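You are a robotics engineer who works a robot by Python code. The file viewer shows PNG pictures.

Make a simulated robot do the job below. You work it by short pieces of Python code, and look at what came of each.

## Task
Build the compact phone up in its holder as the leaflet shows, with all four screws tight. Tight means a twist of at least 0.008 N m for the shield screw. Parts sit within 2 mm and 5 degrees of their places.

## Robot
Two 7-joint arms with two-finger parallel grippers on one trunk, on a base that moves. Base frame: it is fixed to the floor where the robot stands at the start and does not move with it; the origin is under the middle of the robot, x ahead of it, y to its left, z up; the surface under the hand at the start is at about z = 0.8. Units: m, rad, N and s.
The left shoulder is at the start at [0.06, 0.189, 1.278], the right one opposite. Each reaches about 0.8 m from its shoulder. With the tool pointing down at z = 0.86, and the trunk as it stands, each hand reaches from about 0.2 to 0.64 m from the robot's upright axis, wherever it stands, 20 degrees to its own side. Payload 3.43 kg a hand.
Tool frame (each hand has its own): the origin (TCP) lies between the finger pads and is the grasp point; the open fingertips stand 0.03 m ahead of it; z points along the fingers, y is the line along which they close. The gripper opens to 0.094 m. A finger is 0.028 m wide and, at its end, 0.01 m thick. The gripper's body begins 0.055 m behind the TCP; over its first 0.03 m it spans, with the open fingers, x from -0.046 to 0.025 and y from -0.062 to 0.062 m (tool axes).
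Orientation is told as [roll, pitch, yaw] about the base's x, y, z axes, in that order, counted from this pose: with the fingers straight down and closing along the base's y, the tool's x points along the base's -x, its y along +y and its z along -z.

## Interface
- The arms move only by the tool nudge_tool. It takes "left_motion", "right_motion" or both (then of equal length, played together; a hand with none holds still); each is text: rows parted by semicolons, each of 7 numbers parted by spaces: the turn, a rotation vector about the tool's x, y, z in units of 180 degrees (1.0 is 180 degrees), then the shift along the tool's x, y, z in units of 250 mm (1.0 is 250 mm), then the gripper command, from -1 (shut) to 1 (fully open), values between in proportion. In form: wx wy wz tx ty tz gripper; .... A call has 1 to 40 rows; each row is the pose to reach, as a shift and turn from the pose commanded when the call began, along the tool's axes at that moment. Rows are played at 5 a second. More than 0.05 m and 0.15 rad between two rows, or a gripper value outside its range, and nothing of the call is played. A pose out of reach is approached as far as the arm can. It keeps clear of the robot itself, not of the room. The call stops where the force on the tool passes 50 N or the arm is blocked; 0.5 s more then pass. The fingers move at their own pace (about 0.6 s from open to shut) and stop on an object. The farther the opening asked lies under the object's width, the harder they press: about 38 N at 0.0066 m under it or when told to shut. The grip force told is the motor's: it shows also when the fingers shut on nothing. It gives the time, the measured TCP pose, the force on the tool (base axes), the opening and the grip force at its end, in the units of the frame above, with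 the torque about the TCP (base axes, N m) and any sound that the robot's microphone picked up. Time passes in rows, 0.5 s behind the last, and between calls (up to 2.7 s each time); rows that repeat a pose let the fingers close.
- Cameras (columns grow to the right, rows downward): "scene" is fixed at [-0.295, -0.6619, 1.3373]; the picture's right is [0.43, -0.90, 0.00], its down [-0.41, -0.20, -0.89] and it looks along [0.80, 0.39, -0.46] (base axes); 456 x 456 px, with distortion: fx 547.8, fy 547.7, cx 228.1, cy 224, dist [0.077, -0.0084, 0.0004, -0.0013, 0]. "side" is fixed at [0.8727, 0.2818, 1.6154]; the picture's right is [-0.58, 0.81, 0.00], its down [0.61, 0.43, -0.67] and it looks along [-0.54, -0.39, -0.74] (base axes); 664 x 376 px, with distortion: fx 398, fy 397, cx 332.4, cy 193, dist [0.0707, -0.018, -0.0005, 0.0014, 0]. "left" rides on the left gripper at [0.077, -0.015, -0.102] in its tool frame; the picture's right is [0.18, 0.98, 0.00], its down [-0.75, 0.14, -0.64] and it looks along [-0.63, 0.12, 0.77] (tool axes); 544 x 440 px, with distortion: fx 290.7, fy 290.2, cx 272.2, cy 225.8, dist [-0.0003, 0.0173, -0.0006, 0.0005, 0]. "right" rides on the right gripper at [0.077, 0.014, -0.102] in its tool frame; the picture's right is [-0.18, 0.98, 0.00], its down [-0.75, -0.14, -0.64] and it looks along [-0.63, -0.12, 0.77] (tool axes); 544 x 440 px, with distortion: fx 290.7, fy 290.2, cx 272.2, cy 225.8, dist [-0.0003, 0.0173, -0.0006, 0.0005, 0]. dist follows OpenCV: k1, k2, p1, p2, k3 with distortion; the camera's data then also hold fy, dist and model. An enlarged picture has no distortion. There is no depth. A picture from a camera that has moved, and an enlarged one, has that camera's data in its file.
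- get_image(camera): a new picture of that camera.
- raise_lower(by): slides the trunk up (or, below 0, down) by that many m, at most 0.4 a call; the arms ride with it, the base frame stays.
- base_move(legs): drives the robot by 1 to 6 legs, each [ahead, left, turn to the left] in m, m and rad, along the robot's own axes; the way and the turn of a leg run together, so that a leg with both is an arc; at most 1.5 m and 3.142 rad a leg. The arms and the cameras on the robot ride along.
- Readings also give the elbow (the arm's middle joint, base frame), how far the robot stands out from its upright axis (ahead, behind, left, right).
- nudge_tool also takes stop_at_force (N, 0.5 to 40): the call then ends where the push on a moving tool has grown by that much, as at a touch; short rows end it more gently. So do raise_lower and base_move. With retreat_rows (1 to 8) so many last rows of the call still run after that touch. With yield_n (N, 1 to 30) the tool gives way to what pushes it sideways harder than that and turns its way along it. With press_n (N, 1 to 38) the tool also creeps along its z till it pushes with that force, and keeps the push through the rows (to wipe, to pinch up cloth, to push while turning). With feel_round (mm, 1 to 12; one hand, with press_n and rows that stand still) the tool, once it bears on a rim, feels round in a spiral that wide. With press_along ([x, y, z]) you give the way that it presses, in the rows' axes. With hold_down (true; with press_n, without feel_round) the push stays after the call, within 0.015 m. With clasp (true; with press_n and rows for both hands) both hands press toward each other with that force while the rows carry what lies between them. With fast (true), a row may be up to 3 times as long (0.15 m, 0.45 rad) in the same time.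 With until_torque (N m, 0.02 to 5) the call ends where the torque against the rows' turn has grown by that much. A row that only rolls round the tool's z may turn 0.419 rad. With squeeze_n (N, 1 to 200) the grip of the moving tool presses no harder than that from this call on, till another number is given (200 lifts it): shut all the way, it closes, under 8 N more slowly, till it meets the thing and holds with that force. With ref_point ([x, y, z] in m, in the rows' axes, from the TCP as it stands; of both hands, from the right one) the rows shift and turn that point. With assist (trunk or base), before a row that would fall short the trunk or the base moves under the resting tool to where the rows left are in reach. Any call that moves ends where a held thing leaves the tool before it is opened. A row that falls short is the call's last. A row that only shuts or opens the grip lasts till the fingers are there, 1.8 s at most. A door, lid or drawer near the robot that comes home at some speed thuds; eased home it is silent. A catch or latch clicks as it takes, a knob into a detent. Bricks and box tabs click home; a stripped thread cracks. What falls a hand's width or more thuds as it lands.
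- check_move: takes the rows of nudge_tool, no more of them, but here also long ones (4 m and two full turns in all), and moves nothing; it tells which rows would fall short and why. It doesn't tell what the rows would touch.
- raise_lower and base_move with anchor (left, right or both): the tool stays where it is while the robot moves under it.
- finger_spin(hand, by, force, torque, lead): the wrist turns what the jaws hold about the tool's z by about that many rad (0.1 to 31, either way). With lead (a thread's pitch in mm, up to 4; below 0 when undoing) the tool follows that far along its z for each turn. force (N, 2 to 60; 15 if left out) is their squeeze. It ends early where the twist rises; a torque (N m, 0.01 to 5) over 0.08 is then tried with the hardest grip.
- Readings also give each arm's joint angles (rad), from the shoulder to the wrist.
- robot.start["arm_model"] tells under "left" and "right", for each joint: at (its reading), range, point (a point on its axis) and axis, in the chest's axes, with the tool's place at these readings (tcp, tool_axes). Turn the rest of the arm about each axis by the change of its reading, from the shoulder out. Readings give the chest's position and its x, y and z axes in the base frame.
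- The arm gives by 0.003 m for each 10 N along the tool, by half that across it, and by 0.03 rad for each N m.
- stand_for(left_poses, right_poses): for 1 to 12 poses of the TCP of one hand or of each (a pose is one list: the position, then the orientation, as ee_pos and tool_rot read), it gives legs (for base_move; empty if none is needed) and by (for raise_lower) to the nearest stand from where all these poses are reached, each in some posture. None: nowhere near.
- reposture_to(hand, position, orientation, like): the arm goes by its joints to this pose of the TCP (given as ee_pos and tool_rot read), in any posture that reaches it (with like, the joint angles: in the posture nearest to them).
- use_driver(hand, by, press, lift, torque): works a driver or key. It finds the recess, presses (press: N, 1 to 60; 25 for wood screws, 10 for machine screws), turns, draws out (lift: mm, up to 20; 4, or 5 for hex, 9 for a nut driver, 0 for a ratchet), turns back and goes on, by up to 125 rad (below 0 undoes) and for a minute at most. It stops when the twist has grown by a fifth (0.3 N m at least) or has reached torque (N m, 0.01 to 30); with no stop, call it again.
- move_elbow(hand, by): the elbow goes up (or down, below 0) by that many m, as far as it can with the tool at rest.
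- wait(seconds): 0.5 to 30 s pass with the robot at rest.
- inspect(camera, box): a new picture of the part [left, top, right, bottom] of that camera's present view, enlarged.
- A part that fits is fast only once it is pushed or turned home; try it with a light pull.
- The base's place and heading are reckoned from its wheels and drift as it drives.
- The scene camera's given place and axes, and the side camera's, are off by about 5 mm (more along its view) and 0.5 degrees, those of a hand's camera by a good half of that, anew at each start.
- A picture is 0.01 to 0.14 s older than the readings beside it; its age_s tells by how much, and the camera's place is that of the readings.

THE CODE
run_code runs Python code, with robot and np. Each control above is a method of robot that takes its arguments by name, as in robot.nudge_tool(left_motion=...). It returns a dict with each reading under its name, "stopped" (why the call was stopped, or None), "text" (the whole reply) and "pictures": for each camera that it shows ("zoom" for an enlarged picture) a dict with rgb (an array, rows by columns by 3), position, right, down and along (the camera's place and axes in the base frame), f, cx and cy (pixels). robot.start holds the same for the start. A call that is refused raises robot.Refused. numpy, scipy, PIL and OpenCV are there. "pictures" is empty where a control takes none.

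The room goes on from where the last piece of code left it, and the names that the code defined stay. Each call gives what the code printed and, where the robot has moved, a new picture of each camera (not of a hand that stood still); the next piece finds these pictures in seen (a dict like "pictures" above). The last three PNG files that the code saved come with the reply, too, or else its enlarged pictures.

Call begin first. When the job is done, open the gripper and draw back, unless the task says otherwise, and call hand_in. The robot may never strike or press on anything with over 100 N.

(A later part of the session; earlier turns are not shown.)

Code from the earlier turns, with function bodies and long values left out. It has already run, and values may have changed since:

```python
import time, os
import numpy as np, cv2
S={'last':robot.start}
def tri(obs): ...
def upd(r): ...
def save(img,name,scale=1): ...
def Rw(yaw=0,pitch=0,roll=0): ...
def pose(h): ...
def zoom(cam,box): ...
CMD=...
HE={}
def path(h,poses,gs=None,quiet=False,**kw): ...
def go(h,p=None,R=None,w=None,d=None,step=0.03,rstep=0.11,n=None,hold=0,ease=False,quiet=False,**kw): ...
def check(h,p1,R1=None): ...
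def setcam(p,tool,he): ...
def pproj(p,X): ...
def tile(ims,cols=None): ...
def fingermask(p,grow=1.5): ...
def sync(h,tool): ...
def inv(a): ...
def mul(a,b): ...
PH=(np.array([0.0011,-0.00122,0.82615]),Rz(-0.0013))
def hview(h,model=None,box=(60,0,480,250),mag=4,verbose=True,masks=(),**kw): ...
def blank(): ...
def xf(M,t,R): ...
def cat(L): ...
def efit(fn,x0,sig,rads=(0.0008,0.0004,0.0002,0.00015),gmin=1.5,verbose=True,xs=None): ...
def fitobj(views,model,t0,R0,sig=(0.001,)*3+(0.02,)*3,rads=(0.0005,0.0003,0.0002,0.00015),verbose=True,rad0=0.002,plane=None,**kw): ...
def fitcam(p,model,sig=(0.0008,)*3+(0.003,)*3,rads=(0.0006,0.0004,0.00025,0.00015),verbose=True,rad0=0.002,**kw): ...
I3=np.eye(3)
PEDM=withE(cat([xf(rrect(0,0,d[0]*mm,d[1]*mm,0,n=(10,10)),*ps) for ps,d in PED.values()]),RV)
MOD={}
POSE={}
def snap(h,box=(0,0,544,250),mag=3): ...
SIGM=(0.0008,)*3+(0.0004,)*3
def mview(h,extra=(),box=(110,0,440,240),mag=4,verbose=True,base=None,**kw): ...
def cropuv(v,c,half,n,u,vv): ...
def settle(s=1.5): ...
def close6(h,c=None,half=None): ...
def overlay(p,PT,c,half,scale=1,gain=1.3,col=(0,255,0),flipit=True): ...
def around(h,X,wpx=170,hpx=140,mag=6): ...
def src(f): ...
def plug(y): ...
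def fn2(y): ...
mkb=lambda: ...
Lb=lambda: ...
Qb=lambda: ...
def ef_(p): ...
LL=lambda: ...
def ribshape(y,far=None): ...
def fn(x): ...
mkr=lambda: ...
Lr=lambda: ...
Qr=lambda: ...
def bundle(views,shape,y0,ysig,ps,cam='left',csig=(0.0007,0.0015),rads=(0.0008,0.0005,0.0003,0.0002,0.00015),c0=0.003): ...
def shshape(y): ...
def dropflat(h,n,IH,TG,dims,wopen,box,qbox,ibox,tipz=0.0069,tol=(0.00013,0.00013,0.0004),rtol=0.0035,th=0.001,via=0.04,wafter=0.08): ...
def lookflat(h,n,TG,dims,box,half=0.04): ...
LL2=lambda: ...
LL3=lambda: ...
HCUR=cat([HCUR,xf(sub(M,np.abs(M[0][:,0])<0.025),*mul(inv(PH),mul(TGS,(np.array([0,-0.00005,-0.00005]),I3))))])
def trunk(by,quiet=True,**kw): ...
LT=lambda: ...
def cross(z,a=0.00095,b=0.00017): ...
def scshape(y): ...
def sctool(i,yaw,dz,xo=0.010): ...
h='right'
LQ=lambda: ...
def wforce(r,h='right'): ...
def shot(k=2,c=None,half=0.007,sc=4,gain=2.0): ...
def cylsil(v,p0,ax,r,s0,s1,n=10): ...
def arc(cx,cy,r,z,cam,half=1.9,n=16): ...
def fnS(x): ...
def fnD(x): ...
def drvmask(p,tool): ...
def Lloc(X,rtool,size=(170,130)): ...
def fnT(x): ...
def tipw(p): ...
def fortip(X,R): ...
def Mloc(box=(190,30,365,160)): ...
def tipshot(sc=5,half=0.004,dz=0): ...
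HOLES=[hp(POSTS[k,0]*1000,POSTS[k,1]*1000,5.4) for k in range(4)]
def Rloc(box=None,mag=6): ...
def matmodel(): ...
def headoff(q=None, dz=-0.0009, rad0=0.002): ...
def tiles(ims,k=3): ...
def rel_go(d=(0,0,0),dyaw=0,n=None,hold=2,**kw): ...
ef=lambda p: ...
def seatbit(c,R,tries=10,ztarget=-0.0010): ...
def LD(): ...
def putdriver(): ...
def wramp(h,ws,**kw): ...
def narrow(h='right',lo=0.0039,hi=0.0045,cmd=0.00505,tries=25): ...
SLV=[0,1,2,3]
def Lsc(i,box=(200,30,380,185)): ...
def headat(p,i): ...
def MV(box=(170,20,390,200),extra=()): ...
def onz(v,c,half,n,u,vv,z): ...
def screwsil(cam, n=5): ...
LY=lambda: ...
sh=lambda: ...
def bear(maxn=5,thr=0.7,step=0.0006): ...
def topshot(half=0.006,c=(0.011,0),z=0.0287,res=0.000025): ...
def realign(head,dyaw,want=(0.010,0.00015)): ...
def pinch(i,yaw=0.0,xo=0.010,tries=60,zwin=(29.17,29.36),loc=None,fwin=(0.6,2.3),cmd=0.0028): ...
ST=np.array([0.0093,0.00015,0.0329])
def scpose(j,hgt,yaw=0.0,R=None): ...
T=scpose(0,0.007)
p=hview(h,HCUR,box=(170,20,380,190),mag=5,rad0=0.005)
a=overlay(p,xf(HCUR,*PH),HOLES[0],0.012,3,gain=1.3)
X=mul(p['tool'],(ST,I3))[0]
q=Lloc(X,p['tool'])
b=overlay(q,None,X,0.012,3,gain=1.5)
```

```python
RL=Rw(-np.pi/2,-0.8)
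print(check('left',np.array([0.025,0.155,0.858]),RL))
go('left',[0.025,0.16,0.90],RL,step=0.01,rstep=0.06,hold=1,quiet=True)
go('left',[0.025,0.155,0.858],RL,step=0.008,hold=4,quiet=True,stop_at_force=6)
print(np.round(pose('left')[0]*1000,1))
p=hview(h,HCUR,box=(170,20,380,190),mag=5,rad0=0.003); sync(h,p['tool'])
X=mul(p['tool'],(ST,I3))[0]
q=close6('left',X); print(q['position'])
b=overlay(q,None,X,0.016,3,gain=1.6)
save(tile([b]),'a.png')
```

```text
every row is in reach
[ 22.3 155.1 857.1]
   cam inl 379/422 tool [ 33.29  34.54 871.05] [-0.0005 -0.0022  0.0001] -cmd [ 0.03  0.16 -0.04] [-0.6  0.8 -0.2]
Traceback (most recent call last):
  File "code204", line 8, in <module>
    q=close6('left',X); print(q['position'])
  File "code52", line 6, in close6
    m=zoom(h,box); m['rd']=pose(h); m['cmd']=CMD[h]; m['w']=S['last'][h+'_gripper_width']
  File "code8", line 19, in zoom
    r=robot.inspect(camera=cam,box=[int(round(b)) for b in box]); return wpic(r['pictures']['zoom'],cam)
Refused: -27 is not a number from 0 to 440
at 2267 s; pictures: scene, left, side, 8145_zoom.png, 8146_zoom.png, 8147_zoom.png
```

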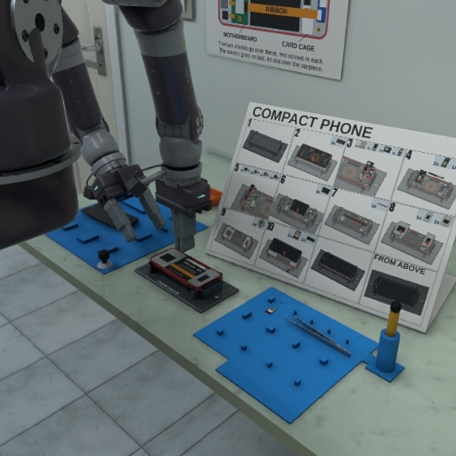

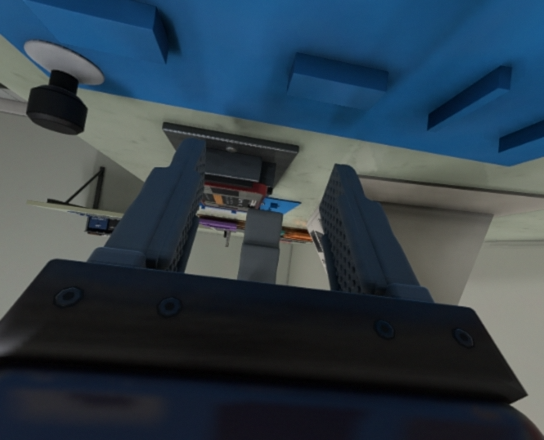

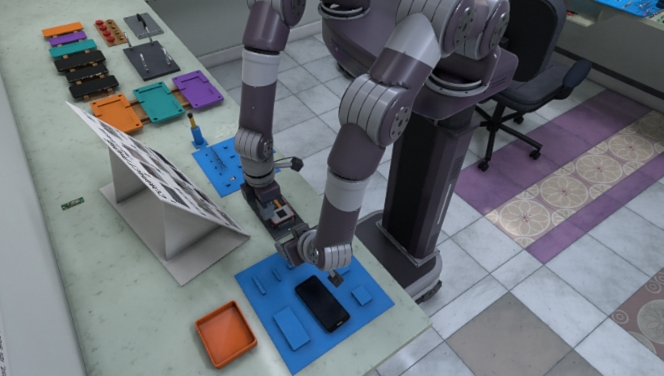

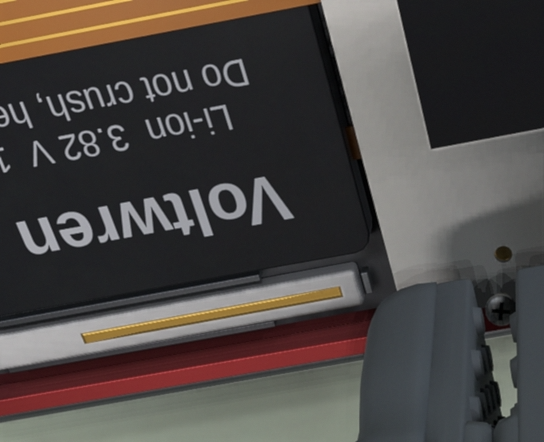

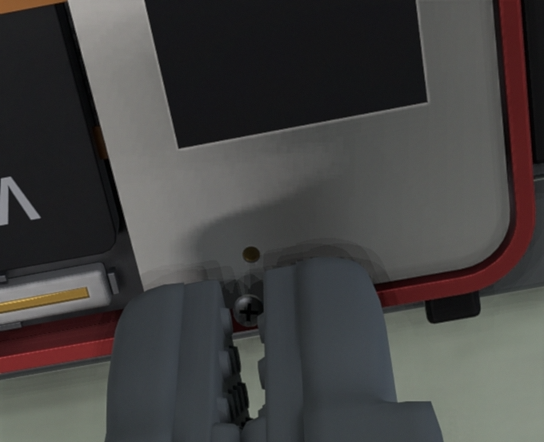

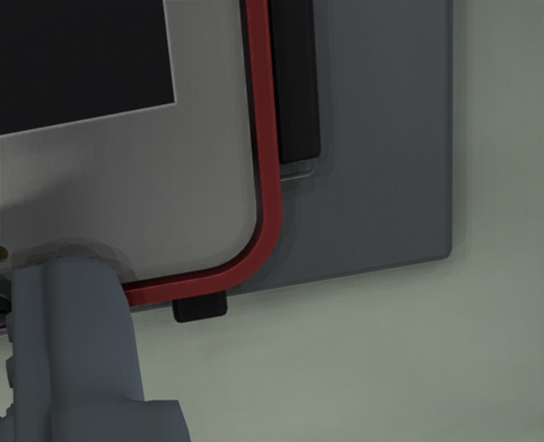

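```python
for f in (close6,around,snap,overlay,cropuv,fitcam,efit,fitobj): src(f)
q=snap('left',around('left',X,88,70),6); print(q['position'],q['rgb'].shape)
b=overlay(q,None,X,0.016,4,gain=1.6)
save(tile([b]),'a.png')
```

```text
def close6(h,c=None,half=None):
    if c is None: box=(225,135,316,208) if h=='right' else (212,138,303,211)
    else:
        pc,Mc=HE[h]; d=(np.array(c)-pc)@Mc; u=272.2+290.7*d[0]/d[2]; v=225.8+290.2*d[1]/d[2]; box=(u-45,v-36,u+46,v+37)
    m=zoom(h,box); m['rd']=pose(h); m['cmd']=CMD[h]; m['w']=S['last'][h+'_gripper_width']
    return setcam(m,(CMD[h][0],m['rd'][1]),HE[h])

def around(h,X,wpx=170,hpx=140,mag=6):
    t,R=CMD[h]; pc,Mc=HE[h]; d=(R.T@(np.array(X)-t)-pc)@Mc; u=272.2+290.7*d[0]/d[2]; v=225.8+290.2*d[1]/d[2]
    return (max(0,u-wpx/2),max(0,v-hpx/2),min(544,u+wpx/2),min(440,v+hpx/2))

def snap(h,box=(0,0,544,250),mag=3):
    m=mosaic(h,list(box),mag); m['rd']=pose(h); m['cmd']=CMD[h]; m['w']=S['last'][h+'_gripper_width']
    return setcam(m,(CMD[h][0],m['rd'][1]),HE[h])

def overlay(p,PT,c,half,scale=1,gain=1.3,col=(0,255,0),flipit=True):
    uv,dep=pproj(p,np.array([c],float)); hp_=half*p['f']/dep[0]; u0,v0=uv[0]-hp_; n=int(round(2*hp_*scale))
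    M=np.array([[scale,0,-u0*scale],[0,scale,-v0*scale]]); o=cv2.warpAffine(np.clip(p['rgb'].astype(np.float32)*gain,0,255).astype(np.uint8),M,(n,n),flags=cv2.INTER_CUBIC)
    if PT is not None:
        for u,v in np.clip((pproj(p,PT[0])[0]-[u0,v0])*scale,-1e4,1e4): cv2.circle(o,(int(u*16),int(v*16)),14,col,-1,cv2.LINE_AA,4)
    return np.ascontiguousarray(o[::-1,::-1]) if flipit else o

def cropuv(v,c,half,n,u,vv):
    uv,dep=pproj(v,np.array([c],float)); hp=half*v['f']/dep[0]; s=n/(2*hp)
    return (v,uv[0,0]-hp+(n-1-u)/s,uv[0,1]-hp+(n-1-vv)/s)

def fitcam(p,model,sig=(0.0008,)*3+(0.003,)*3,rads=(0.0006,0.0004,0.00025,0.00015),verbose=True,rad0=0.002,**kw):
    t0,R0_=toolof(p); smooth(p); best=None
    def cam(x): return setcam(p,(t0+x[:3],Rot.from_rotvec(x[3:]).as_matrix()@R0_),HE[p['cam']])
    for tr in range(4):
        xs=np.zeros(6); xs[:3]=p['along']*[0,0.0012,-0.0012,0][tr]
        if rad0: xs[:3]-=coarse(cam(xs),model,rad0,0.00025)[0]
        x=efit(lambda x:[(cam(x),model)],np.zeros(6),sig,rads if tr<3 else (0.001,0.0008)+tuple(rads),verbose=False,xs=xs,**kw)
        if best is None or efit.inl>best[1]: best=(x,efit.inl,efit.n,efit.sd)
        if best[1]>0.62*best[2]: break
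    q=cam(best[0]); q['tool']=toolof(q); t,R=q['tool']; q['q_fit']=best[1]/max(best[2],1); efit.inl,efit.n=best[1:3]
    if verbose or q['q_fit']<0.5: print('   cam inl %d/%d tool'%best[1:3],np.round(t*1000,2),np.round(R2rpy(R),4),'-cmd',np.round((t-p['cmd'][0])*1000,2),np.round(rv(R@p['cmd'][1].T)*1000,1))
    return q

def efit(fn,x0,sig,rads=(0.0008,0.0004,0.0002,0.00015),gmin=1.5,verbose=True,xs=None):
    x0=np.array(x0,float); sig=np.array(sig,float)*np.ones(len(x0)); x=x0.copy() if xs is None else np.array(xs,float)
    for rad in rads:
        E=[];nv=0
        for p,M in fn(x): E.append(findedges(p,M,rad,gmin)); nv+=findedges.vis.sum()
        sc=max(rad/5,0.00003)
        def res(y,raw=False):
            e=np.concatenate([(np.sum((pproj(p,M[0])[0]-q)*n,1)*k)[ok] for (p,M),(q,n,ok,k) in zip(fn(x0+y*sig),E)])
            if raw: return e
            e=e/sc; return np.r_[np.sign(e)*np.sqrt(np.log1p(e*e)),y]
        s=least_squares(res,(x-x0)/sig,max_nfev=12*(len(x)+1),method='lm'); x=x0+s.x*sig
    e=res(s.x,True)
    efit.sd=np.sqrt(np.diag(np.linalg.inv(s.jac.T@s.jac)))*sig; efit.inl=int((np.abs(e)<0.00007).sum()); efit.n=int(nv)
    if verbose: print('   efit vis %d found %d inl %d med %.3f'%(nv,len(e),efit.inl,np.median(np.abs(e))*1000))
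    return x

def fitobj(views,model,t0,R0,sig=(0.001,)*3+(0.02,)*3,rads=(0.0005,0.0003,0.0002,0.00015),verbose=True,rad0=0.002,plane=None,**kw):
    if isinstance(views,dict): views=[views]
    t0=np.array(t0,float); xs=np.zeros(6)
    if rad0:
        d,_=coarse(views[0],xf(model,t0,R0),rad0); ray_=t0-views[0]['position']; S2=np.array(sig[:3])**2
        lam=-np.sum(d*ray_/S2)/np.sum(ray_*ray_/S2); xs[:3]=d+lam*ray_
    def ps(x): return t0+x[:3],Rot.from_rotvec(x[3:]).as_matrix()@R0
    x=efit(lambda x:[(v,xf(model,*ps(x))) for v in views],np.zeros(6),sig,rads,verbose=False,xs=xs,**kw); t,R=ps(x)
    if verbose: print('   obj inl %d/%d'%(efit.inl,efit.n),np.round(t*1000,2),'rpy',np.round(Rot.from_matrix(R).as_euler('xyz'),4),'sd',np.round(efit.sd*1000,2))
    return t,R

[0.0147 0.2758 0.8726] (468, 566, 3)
at 2267 s; pictures: a.png
```

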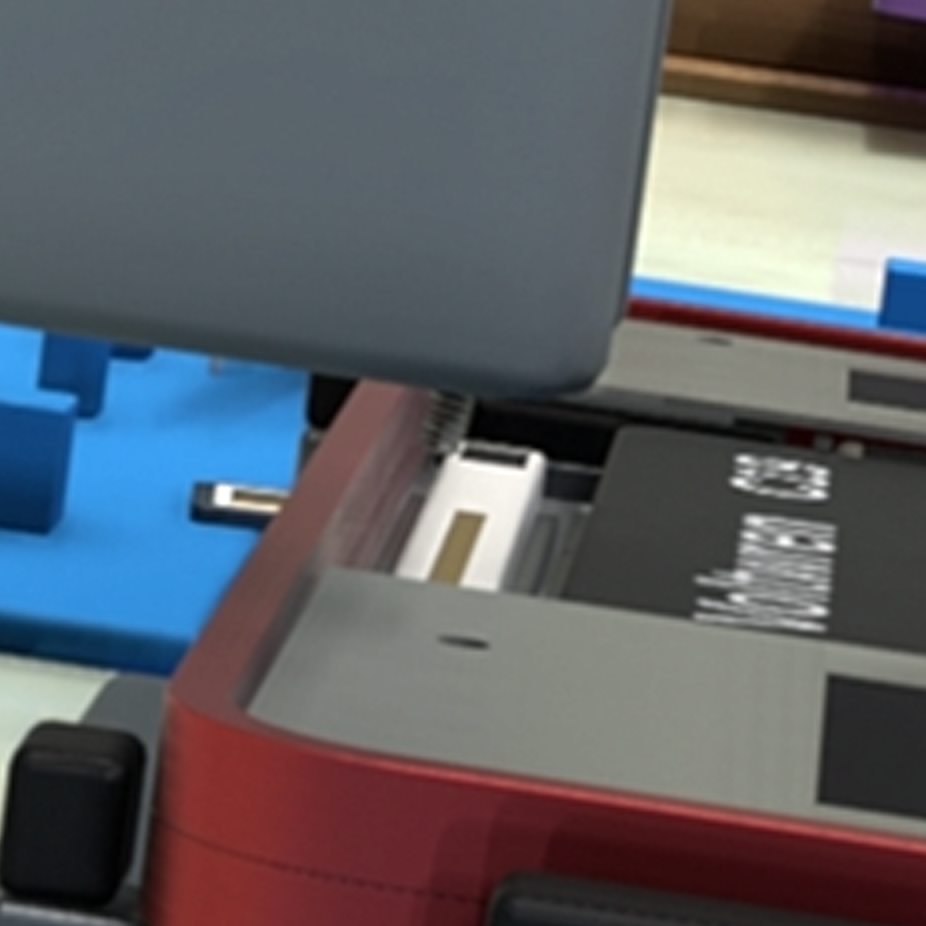

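```python
def rect(q,c,ex,ez,half=(0.005,0.005),ppm=60):
    nx,nz=int(half[0]*2000*ppm),int(half[1]*2000*ppm)
    a,b=np.meshgrid((np.arange(nx)+0.5)/ppm/1000-half[0],half[1]-(np.arange(nz)+0.5)/ppm/1000)
    P=np.array(c)+a.reshape(-1,1)*ex+b.reshape(-1,1)*ez; uv=pproj(q,P)[0].astype(np.float32)
    return cv2.remap(q['rgb'].astype(np.float32),uv[:,0].reshape(nz,nx),uv[:,1].reshape(nz,nx),cv2.INTER_CUBIC)
def grid(im,ppm=60,gain=1.5,st=1.0):
    o=np.clip(im*gain,0,255).astype(np.uint8).copy(); H,W=o.shape[:2]
    for a in np.arange(-10,10.1,st):
        for b in np.arange(-10,10.1,st):
            u,v=W/2+a*ppm-0.5,H/2+b*ppm-0.5
            cv2.circle(o,(int(u*16),int(v*16)),22 if (a==0 and b==0) else 13,(255,0,0) if a==0 or b==0 else (0,255,0),-1,cv2.LINE_AA,4)
    return o
LOFF=np.zeros(3)
def sideimg(c,k=3,half=(0.005,0.005),ppm=60):
    ims=[]
    for i in range(k):
        q=zoom('left',around('left',c,88,70)); q['rd']=pose('left'); q=setcam(q,LTOOL,HE['left'])
        d=np.array(c)-q['position']; ex=np.cross(d,[0,0,1.0]); ex/=np.linalg.norm(ex)
        ims.append(rect(q,c+LOFF,ex,np.array([0,0,1.0]),half,ppm))
    sideimg.ex=ex; sideimg.el=np.arctan2(-d[2],np.hypot(*d[:2]))
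    return np.mean(ims,0)
def topimg(p,c,k=3,half=(0.005,0.005),ppm=60):
    ims=[]; R=p['tool'][1]; ct=mul(inv(p['tool']),(np.array(c),I3))[0]
    for i in range(k):
        q=setcam(close6('right',ct),p['tool'],HE['right']); ims.append(rect(q,c,np.array([0,-1.0,0]),np.array([1.0,0,0]),half,ppm))
    return np.mean(ims,0)
LTOOL=(CMD['left'][0].copy(),pose('left')[1])
T=scpose(0,0.0028); go(h,*T,step=0.002,hold=5,quiet=True)
p=hview(h,HCUR,box=(170,20,380,190),mag=5,rad0=0.002); print(np.round((mul(p['tool'],(ST,I3))[0]-HOLES[0])*1000,2))
a=sideimg(HOLES[0]); b=topimg(p,HOLES[0]); print(sideimg.ex,sideimg.el)
save(tile([grid(a),grid(b,gain=2.2)]),'a.png')
```

```text
cam inl 355/398 tool [ 31.68  35.19 866.9 ] [-0.0011 -0.003   0.0002] -cmd [-0.25  0.14 -0.35] [-1.1 -3.   0.2]
[-0.15  0.1   2.42]
[-0.9995 -0.033   0.    ] 0.1688106838882071
at 2269 s; pictures: scene, right, side, a.png
```

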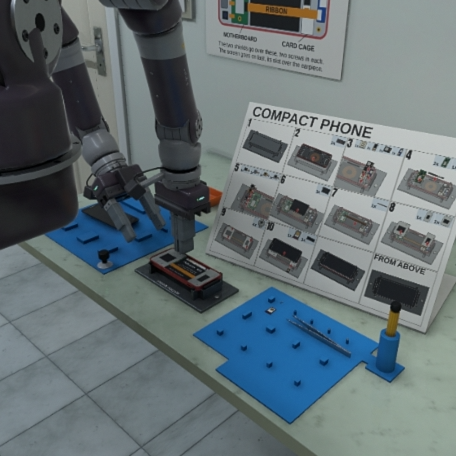

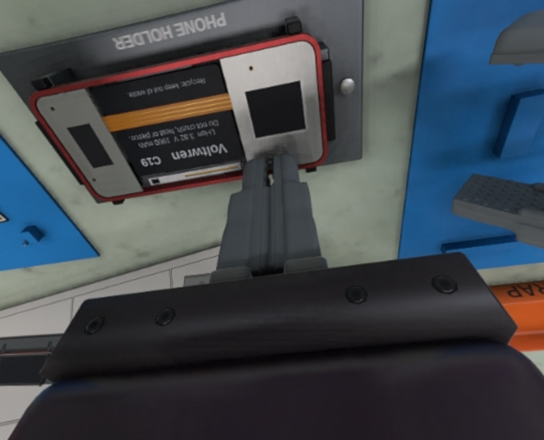

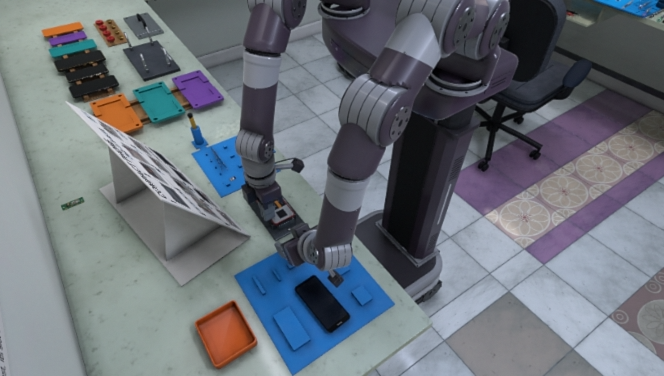

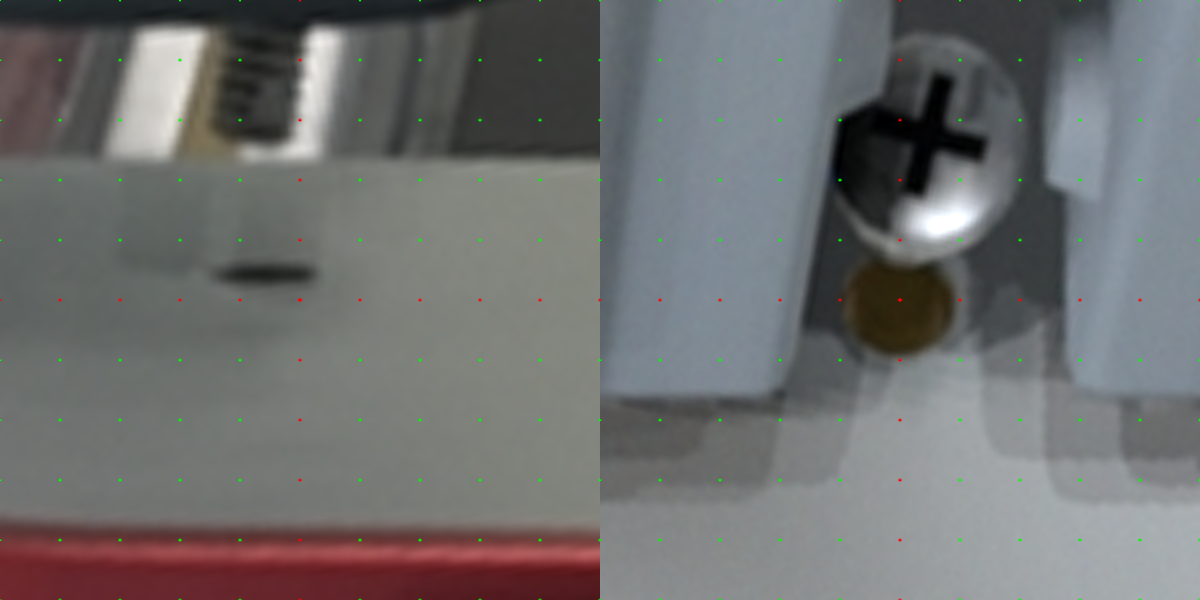

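```python
ST=np.array([0.0090,0.00017,0.0330])
def hloc(box=(190,25,345,180)): return hview(h,HCUR,box=box,mag=5,rad0=0.0015,verbose=False)
def schover(j,R,hgt=0.00065,tol=0.00009,zwin=(-0.0002,0.0007),it=45,loc=None,tmax=500):
    loc=loc or hloc; T=scpose(j,hgt,R=R); t0=time.time(); hist=[]
    for k in range(it):
        path(h,[(T[0]+[0,0,0.0015],T[1])]*2+[(T[0]+[0,0,0.0006],T[1])]+[T]*7,quiet=True)
        p=loc(); e=mul(p['tool'],(ST,I3))[0]-HOLES[j]; hist.append(np.round(e*1000,2).tolist())
        assert p['q_fit']>0.5
        if np.hypot(*e[:2])<tol*1.25 and zwin[0]<e[2]<zwin[1]:
            settle(1.0); p=loc(); e=mul(p['tool'],(ST,I3))[0]-HOLES[j]; hist.append(['again']+np.round(e*1000,2).tolist())
            if np.hypot(*e[:2])<tol*1.35: print(hist); return p
        if e[2]<0.00005 or time.time()-t0>tmax: print('low or time',hist); return p
        e[2]-=hgt; CMD[h]=(CMD[h][0]+e*max(1/(k+2),0.12),CMD[h][1])
    print('no',hist); return p
sync(h,(p['tool'][0],CMD[h][1]))
p=schover(0,Rw(0)); print(S['last'][h+'_gripper_force'])
a=sideimg(HOLES[0]); b=topimg(p,HOLES[0])
save(tile([grid(a),grid(b,gain=2.2)]),'a.png')
```

```text
[[0.19, 0.09, 0.97], [0.05, -0.21, 0.68], [0.43, 0.11, 0.88], [-0.13, 0.19, 0.53], [-0.08, 0.06, -0.14], ['again', -0.08, 0.06, -0.12]]
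0.8
at 2280 s; pictures: scene, side, a.png
```

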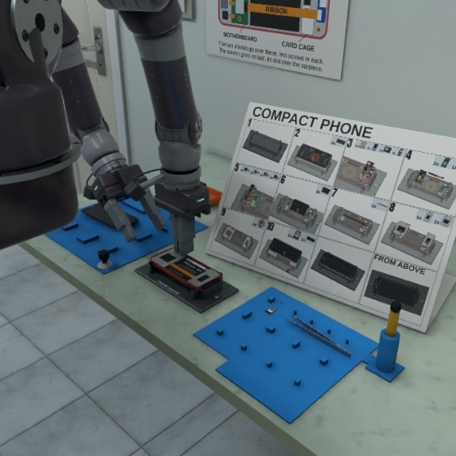

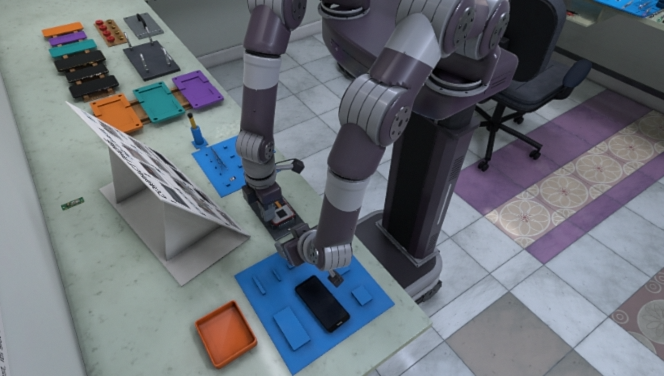

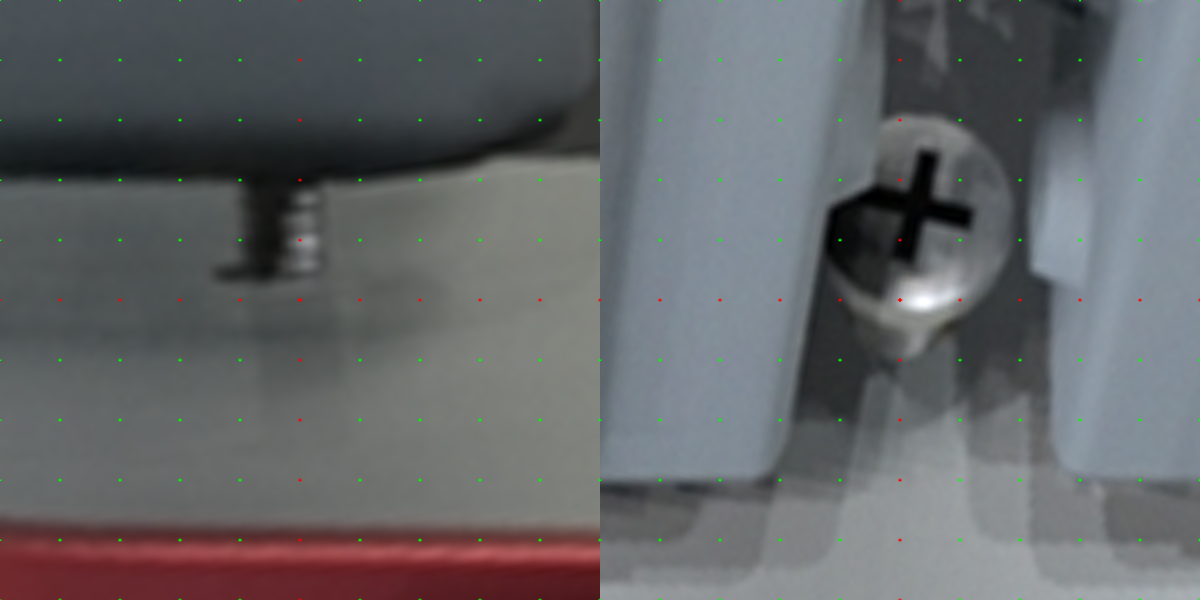

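```python
sync(h,(p['tool'][0],CMD[h][1]))
go(h,d=[0,0,0.0014],n=1,hold=5,quiet=True)
p=hloc(); print(np.round((mul(p['tool'],(ST,I3))[0]-HOLES[0])*1000,2),S['last'][h+'_gripper_force'],S['last'][h+'_gripper_width'])
LOFF=sideimg.ex*(-35/60000)+np.array([0,0,26/60000])
a=sideimg(HOLES[0],half=(0.004,0.004),ppm=100); b=topimg(p,HOLES[0],half=(0.004,0.004),ppm=100)
save(tile([grid(a,100),grid(b,100,gain=2.2)]),'a.png')
```

```text
[-0.11 -0.02  1.68] 1.8 0.0031
at 2282 s; pictures: scene, side, a.png
```

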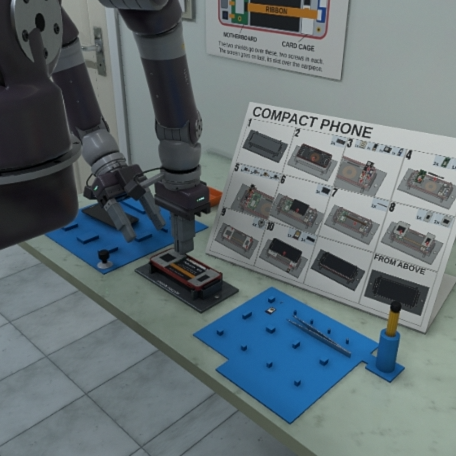

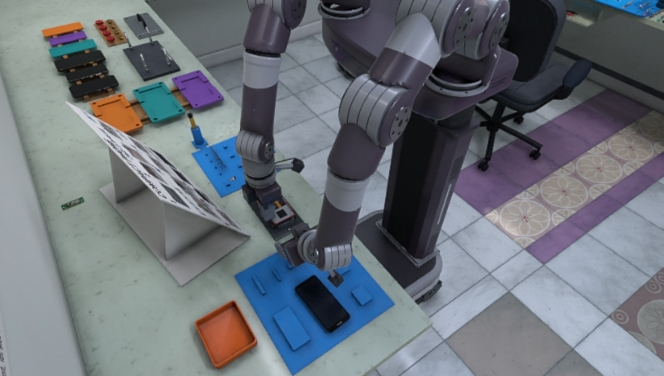

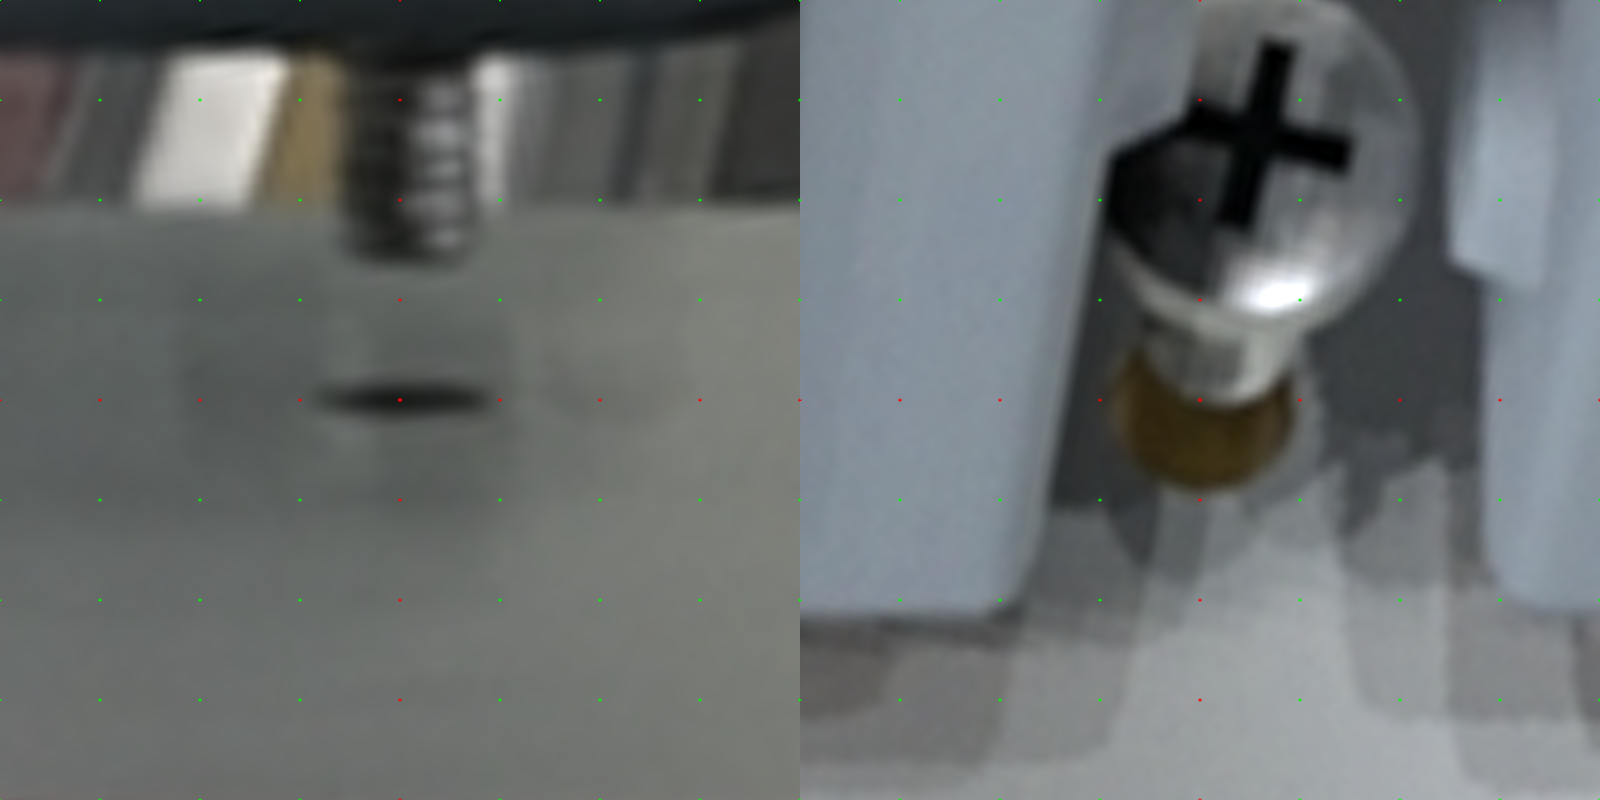

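```python
r=wramp(h,[0.0068]*4); print(r[h+'_gripper_width'],[l for l in r['text'].split('\n') if 'heard' in l])
p=hloc()
a=sideimg(HOLES[0],half=(0.005,0.005),ppm=80); b=topimg(p,HOLES[0],half=(0.005,0.005),ppm=80)
save(tile([grid(a,80),grid(b,80,gain=2.2)]),'a.png')
```

```text
0.0063 []
at 2283 s; pictures: scene, right, side, a.png
```

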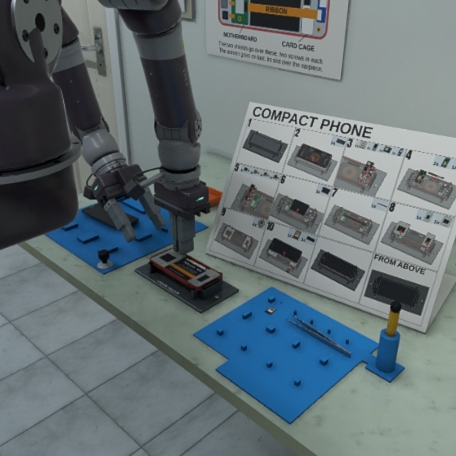

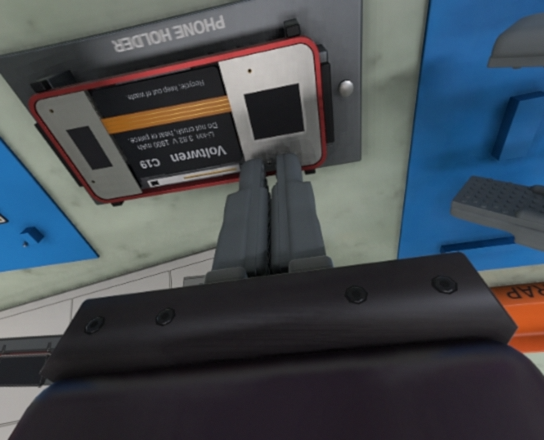

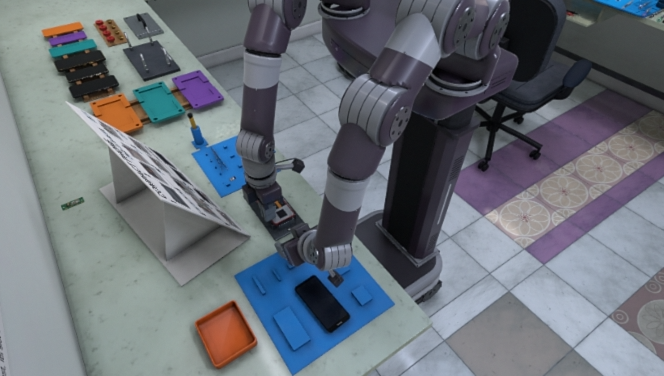

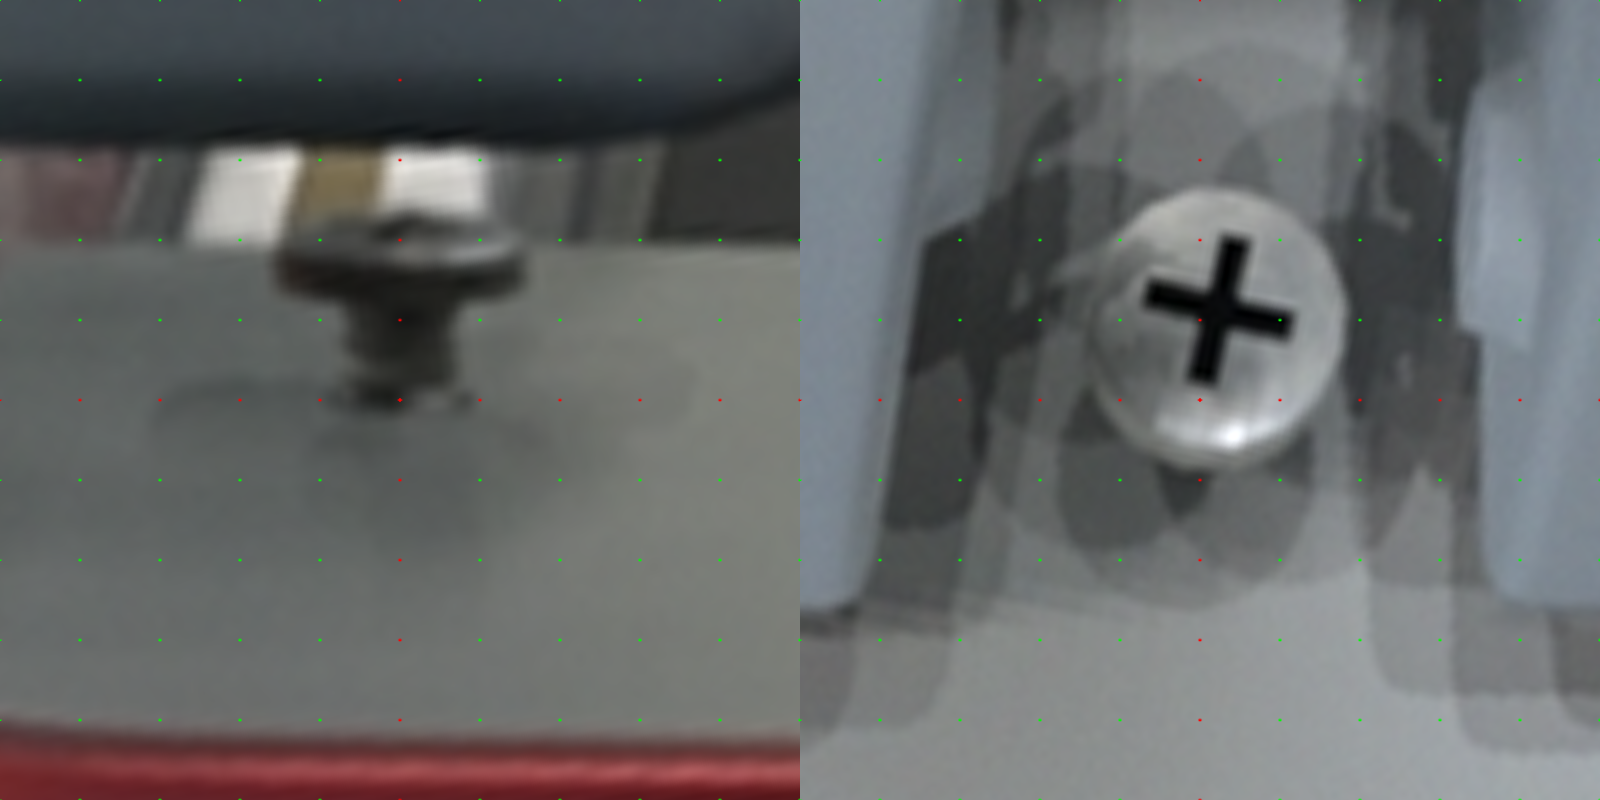

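```python
LEFT=[2,3]
go(h,d=[0,0,0.012],step=0.004,quiet=True)
go(h,[0.05,-0.10,0.885],Rw(0),step=0.025,quiet=True)
T=sctool(2,0,0.00068)
go(h,T[0]+[0,0,0.025],T[1],step=0.025,hold=4,quiet=True)
p=snap('right',(200,30,380,185),6); p['mask']=fingermask(p,1.0)
m=cat([PEDM]+[xf(MOD['sc'],*POSE['sc%d'%k]) for k in LEFT]+[xf(MOD['sl0'],*POSE['sl%d'%k]) for k in SLV])
p=fitcam(p,m,sig=SIGM,rad0=0.005); print(p['q_fit'])
assert p['q_fit']>0.55; sync(h,p['tool'])
res=pinch(2,tries=45); print(res[1:] if res else None)
```

```text
cam inl 134/152 tool [  68.82 -266.84  867.03] [-0.0016  0.002  -0.0021] -cmd [-1.62  0.48  0.7 ] [-1.6  2.1 -2.1]
0.881578947368421
   at [10.12 -0.1  29.37] [-0.2 -0.  -0.2] 0.0063 False
   at [ 9.86  0.69 29.5 ] [ 0.2 -0.3  0.3] 0.0063 False
   at [10.11  0.73 29.12] [-0.1 -0.2  0.2] 0.0063 False
   at [10.64  0.74 29.28] [ 0.1 -0.   0.3] 0.0063 False
   at [ 9.45  0.81 29.19] [0.1 0.1 0.8] 0.0063 False
   at [ 9.95  0.14 29.15] [-0.2 -0.2  0.1] 0.0063 False
   at [10.57  0.52 29.36] [-0.1 -0.  -0. ] 0.0063 False
   at [10.31 -0.09 29.51] [0.2 0.1 0.4] 0.0063 False
   at [10.19  0.33 29.04] [ 0.2 -0.2 -0.4] 0.0063 False
   at [10.44  0.07 28.83] [ 0.2 -0.1 -0.1] 0.0063 False
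   at [10.35  0.15 28.98] [0.1 0.1 0.1] 0.0063 False
   at [10.21  0.15 29.57] [-0.2 -0.2 -0.4] 0.0063 False
   at [ 9.96  0.24 29.09] [ 0.1 -0.3  0.1] 0.0063 False
   at [ 9.52  0.36 29.63] [ 0.1 -0.1  0.4] 0.0063 False
   at [ 9.99  0.36 29.76] [-0.2 -0.2 -0.1] 0.0063 False
   at [10.2   0.35 29.35] [-0.2  0.1 -0.2] 0.0063 True
   head [10.21  0.36 29.35] closed 0.0031 3.8 [ 9.95  0.32 29.47] [-0.3  0.1  0.2]
   at [ 9.97  0.47 29.66] [0.1 0.  0.3] 0.0075 False
   at [ 9.96  0.2  29.14] [0.  0.1 0.1] 0.0075 False
   at [ 9.86 -0.06 28.69] [ 0.4  0.1 -0. ] 0.0075 False
   at [10.01  0.43 29.44] [ 0.2 -0.1  0.2] 0.0075 False
   at [ 9.78 -0.22 29.58] [-0.2  0.1  0.1] 0.0075 False
   at [ 9.61  0.27 29.12] [ 0.2 -0.1 -0.2] 0.0075 False
   at [10.3  -0.   29.86] [0.1 0.1 0.2] 0.0075 False
   at [ 9.56  0.17 28.6 ] [-0.   0.2 -0.1] 0.0075 False
   at [ 9.66  0.25 28.89] [0.1 0.1 0. ] 0.0075 False
   at [ 9.94  0.4  29.47] [0.2 0.1 0. ] 0.0075 False
   at [10.43  0.46 29.65] [-0.1 -0.   0. ] 0.0075 False
   at [10.24 -0.17 29.83] [-0.  -0.  -0.1] 0.0075 False
   at [10.1   0.26 29.38] [-0.3  0.   0.2] 0.0075 False
   at [ 9.98  0.71 28.94] [ 0.1 -0.   0.1] 0.0075 False
   at [10.05 -0.3  29.76] [-0.   0.1  0. ] 0.0075 False
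   at [ 9.88  0.15 29.27] [0.1 0.2 0. ] 0.0075 True
   head [ 9.66  0.05 29.27] closed 0.0034 1.2 [10.18  1.   29.41] [ 0.1 -1.8  0.1]
(array([10.1755,  0.9952, 29.4055]), array([ 9.6598,  0.0472, 29.2734]))
at 2361 s; pictures: scene, right, side, a.png
```

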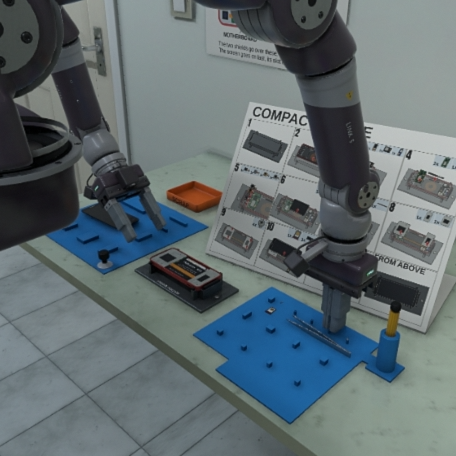

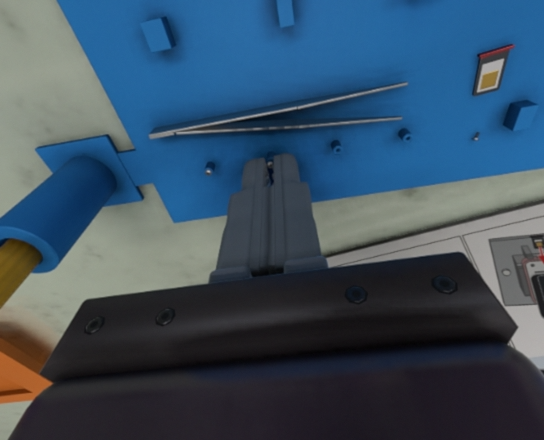

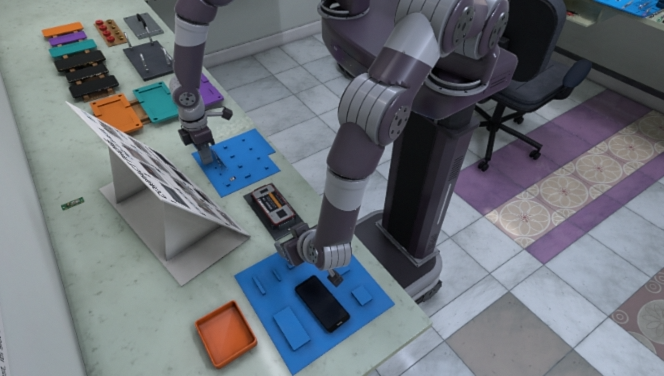

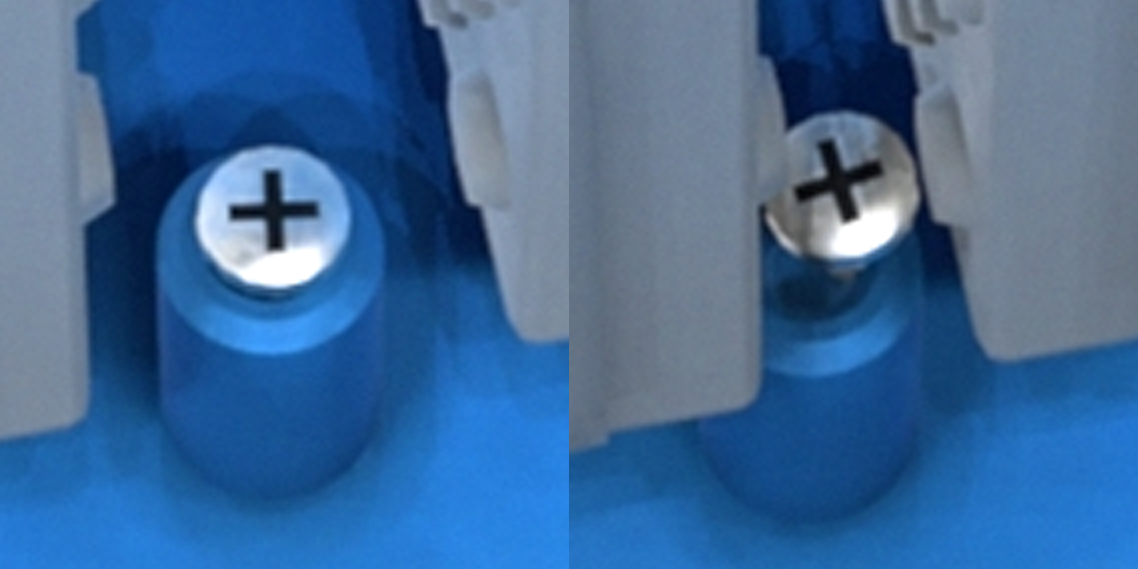

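```python
def pinch(i,yaw=0.0,xo=0.010,tries=60,zwin=(29.29,29.47),loc=None,fwin=(0.6,2.5),cmd=0.0028,fresh=True,tmax=700):
    loc=loc or (lambda:Lsc(i)); c=POSE['sc%d'%i]; t0=time.time()
    T=sctool(i,yaw,0.00080,xo); T=(T[0]-T[1]@[0,0.00015,0],T[1])
    if fresh:
        go(h,T[0]+[0,0,0.012],T[1],hold=1,quiet=True,step=0.01,w=0.0068)
        go(h,T[0]+[0,0,0.005],T[1],hold=4,quiet=True,step=0.004); p=loc(); assert p['q_fit']>0.55; sync(h,p['tool'])
    for k in range(tries):
        if time.time()-t0>tmax: break
        r=path(h,[(T[0]+[0,0,0.0015],T[1])]*2+[(T[0]+[0,0,0.0006],T[1])]+[T]*6,quiet=True)
        p=loc(); s=mul(inv(p['tool']),c)[0]*1000; F=wforce(r)
        e=p['tool'][0]-T[0]; e[2]+=0 if F[2]<0.7 else -F[2]*0.0003
        ok=zwin[0]<s[2]<zwin[1] and abs(s[1]-0.15)<0.3 and F[2]<1
        print('   at',np.round(s,2),np.round(F,1),ok)
        if ok:
            a=shot(1,half=0.006)
            for kk in range(8):
                r=wramp(h,[cmd]*4); w,g=r[h+'_gripper_width'],r[h+'_gripper_force']; g=np.mean([g]+[settle(0.5)[h+'_gripper_force'] if False else upd(robot.wait(seconds=0.5))[h+'_gripper_force'] for _ in range(2)])
                F=wforce(S['last']); p2=loc(); s2=mul(inv(p2['tool']),c)[0]*1000
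                print('     closed',w,round(g,1),np.round(s2,2),np.round(F,1))
                bad=abs(s2[1]-s[1])>0.3 or np.hypot(*F[:2])>0.9
                if not bad and fwin[0]<g<fwin[1] and 0.0028<w<0.0033:
                    save(tile([a,shot(1,half=0.006)]),'a.png'); return p2,s2
                wramp(h,[0.0068]*3)
                if bad or w<0.0029: break
        CMD[h]=(CMD[h][0]+e/min(k+(2.5 if fresh else 6),7),CMD[h][1])
    save(shot(1,half=0.006),'a.png'); return None
r=wramp(h,[0.0068]*4); a=shot(1,half=0.006); save(a,'a.png')
```

```text
at 2362 s; pictures: scene, right, side, a.png
```

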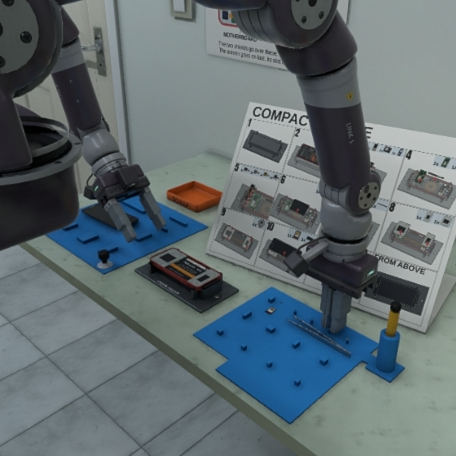

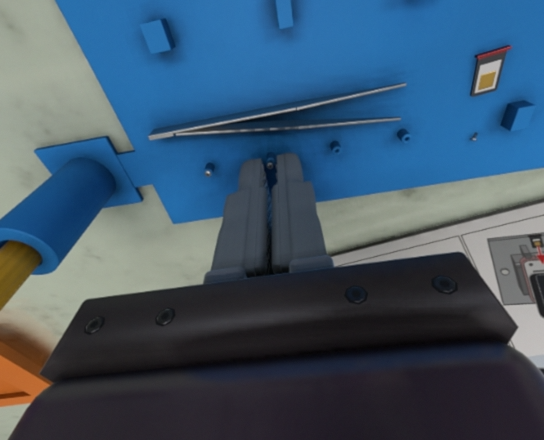

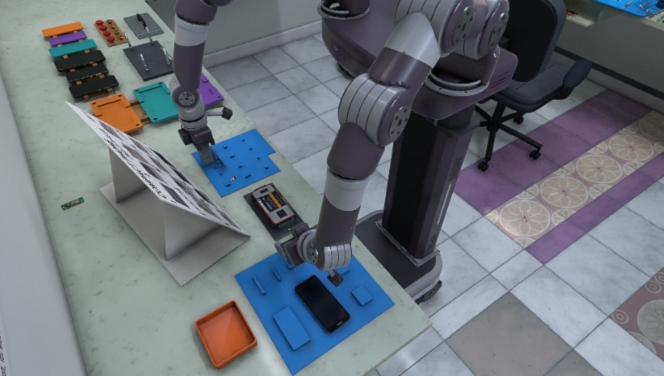

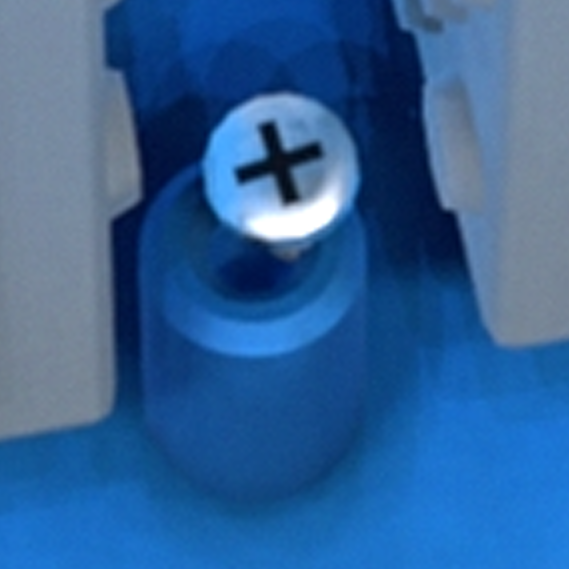

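```python
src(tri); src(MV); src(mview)
go(h,d=[0,0,0.010],step=0.003,quiet=True,w=0.02)
c=POSE['sl2'][0]; VS=[]
for yaw,off in ((0,(0.03,0,0.045)),(0,(0.075,0,0.06)),(0.7,(0.03,0,0.045))):
    R=Rw(yaw); t=c+np.array([np.cos(yaw)*off[0],np.sin(yaw)*off[0],off[2]])
    if off[0]>0.05: continue
    go(h,t,R,step=0.015,hold=4,quiet=True); p=Lsc(2); print(p['q_fit']); VS.append(p)
save(tile([overlay(p,None,c,0.006,5,gain=1.7) for p in VS]),'a.png')
```

```text
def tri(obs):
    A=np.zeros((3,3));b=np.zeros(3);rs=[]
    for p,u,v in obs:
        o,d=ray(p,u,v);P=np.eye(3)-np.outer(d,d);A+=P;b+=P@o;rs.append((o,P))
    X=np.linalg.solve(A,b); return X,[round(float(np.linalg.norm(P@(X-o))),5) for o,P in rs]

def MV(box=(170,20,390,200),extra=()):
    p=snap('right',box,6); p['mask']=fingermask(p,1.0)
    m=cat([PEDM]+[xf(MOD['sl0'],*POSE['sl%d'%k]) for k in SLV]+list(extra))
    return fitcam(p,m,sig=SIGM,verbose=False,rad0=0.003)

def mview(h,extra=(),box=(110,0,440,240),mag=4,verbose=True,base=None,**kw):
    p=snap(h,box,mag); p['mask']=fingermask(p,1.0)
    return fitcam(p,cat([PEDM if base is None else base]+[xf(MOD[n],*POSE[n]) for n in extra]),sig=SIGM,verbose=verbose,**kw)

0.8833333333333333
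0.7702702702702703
at 2369 s; pictures: scene, right, side, a.png
```

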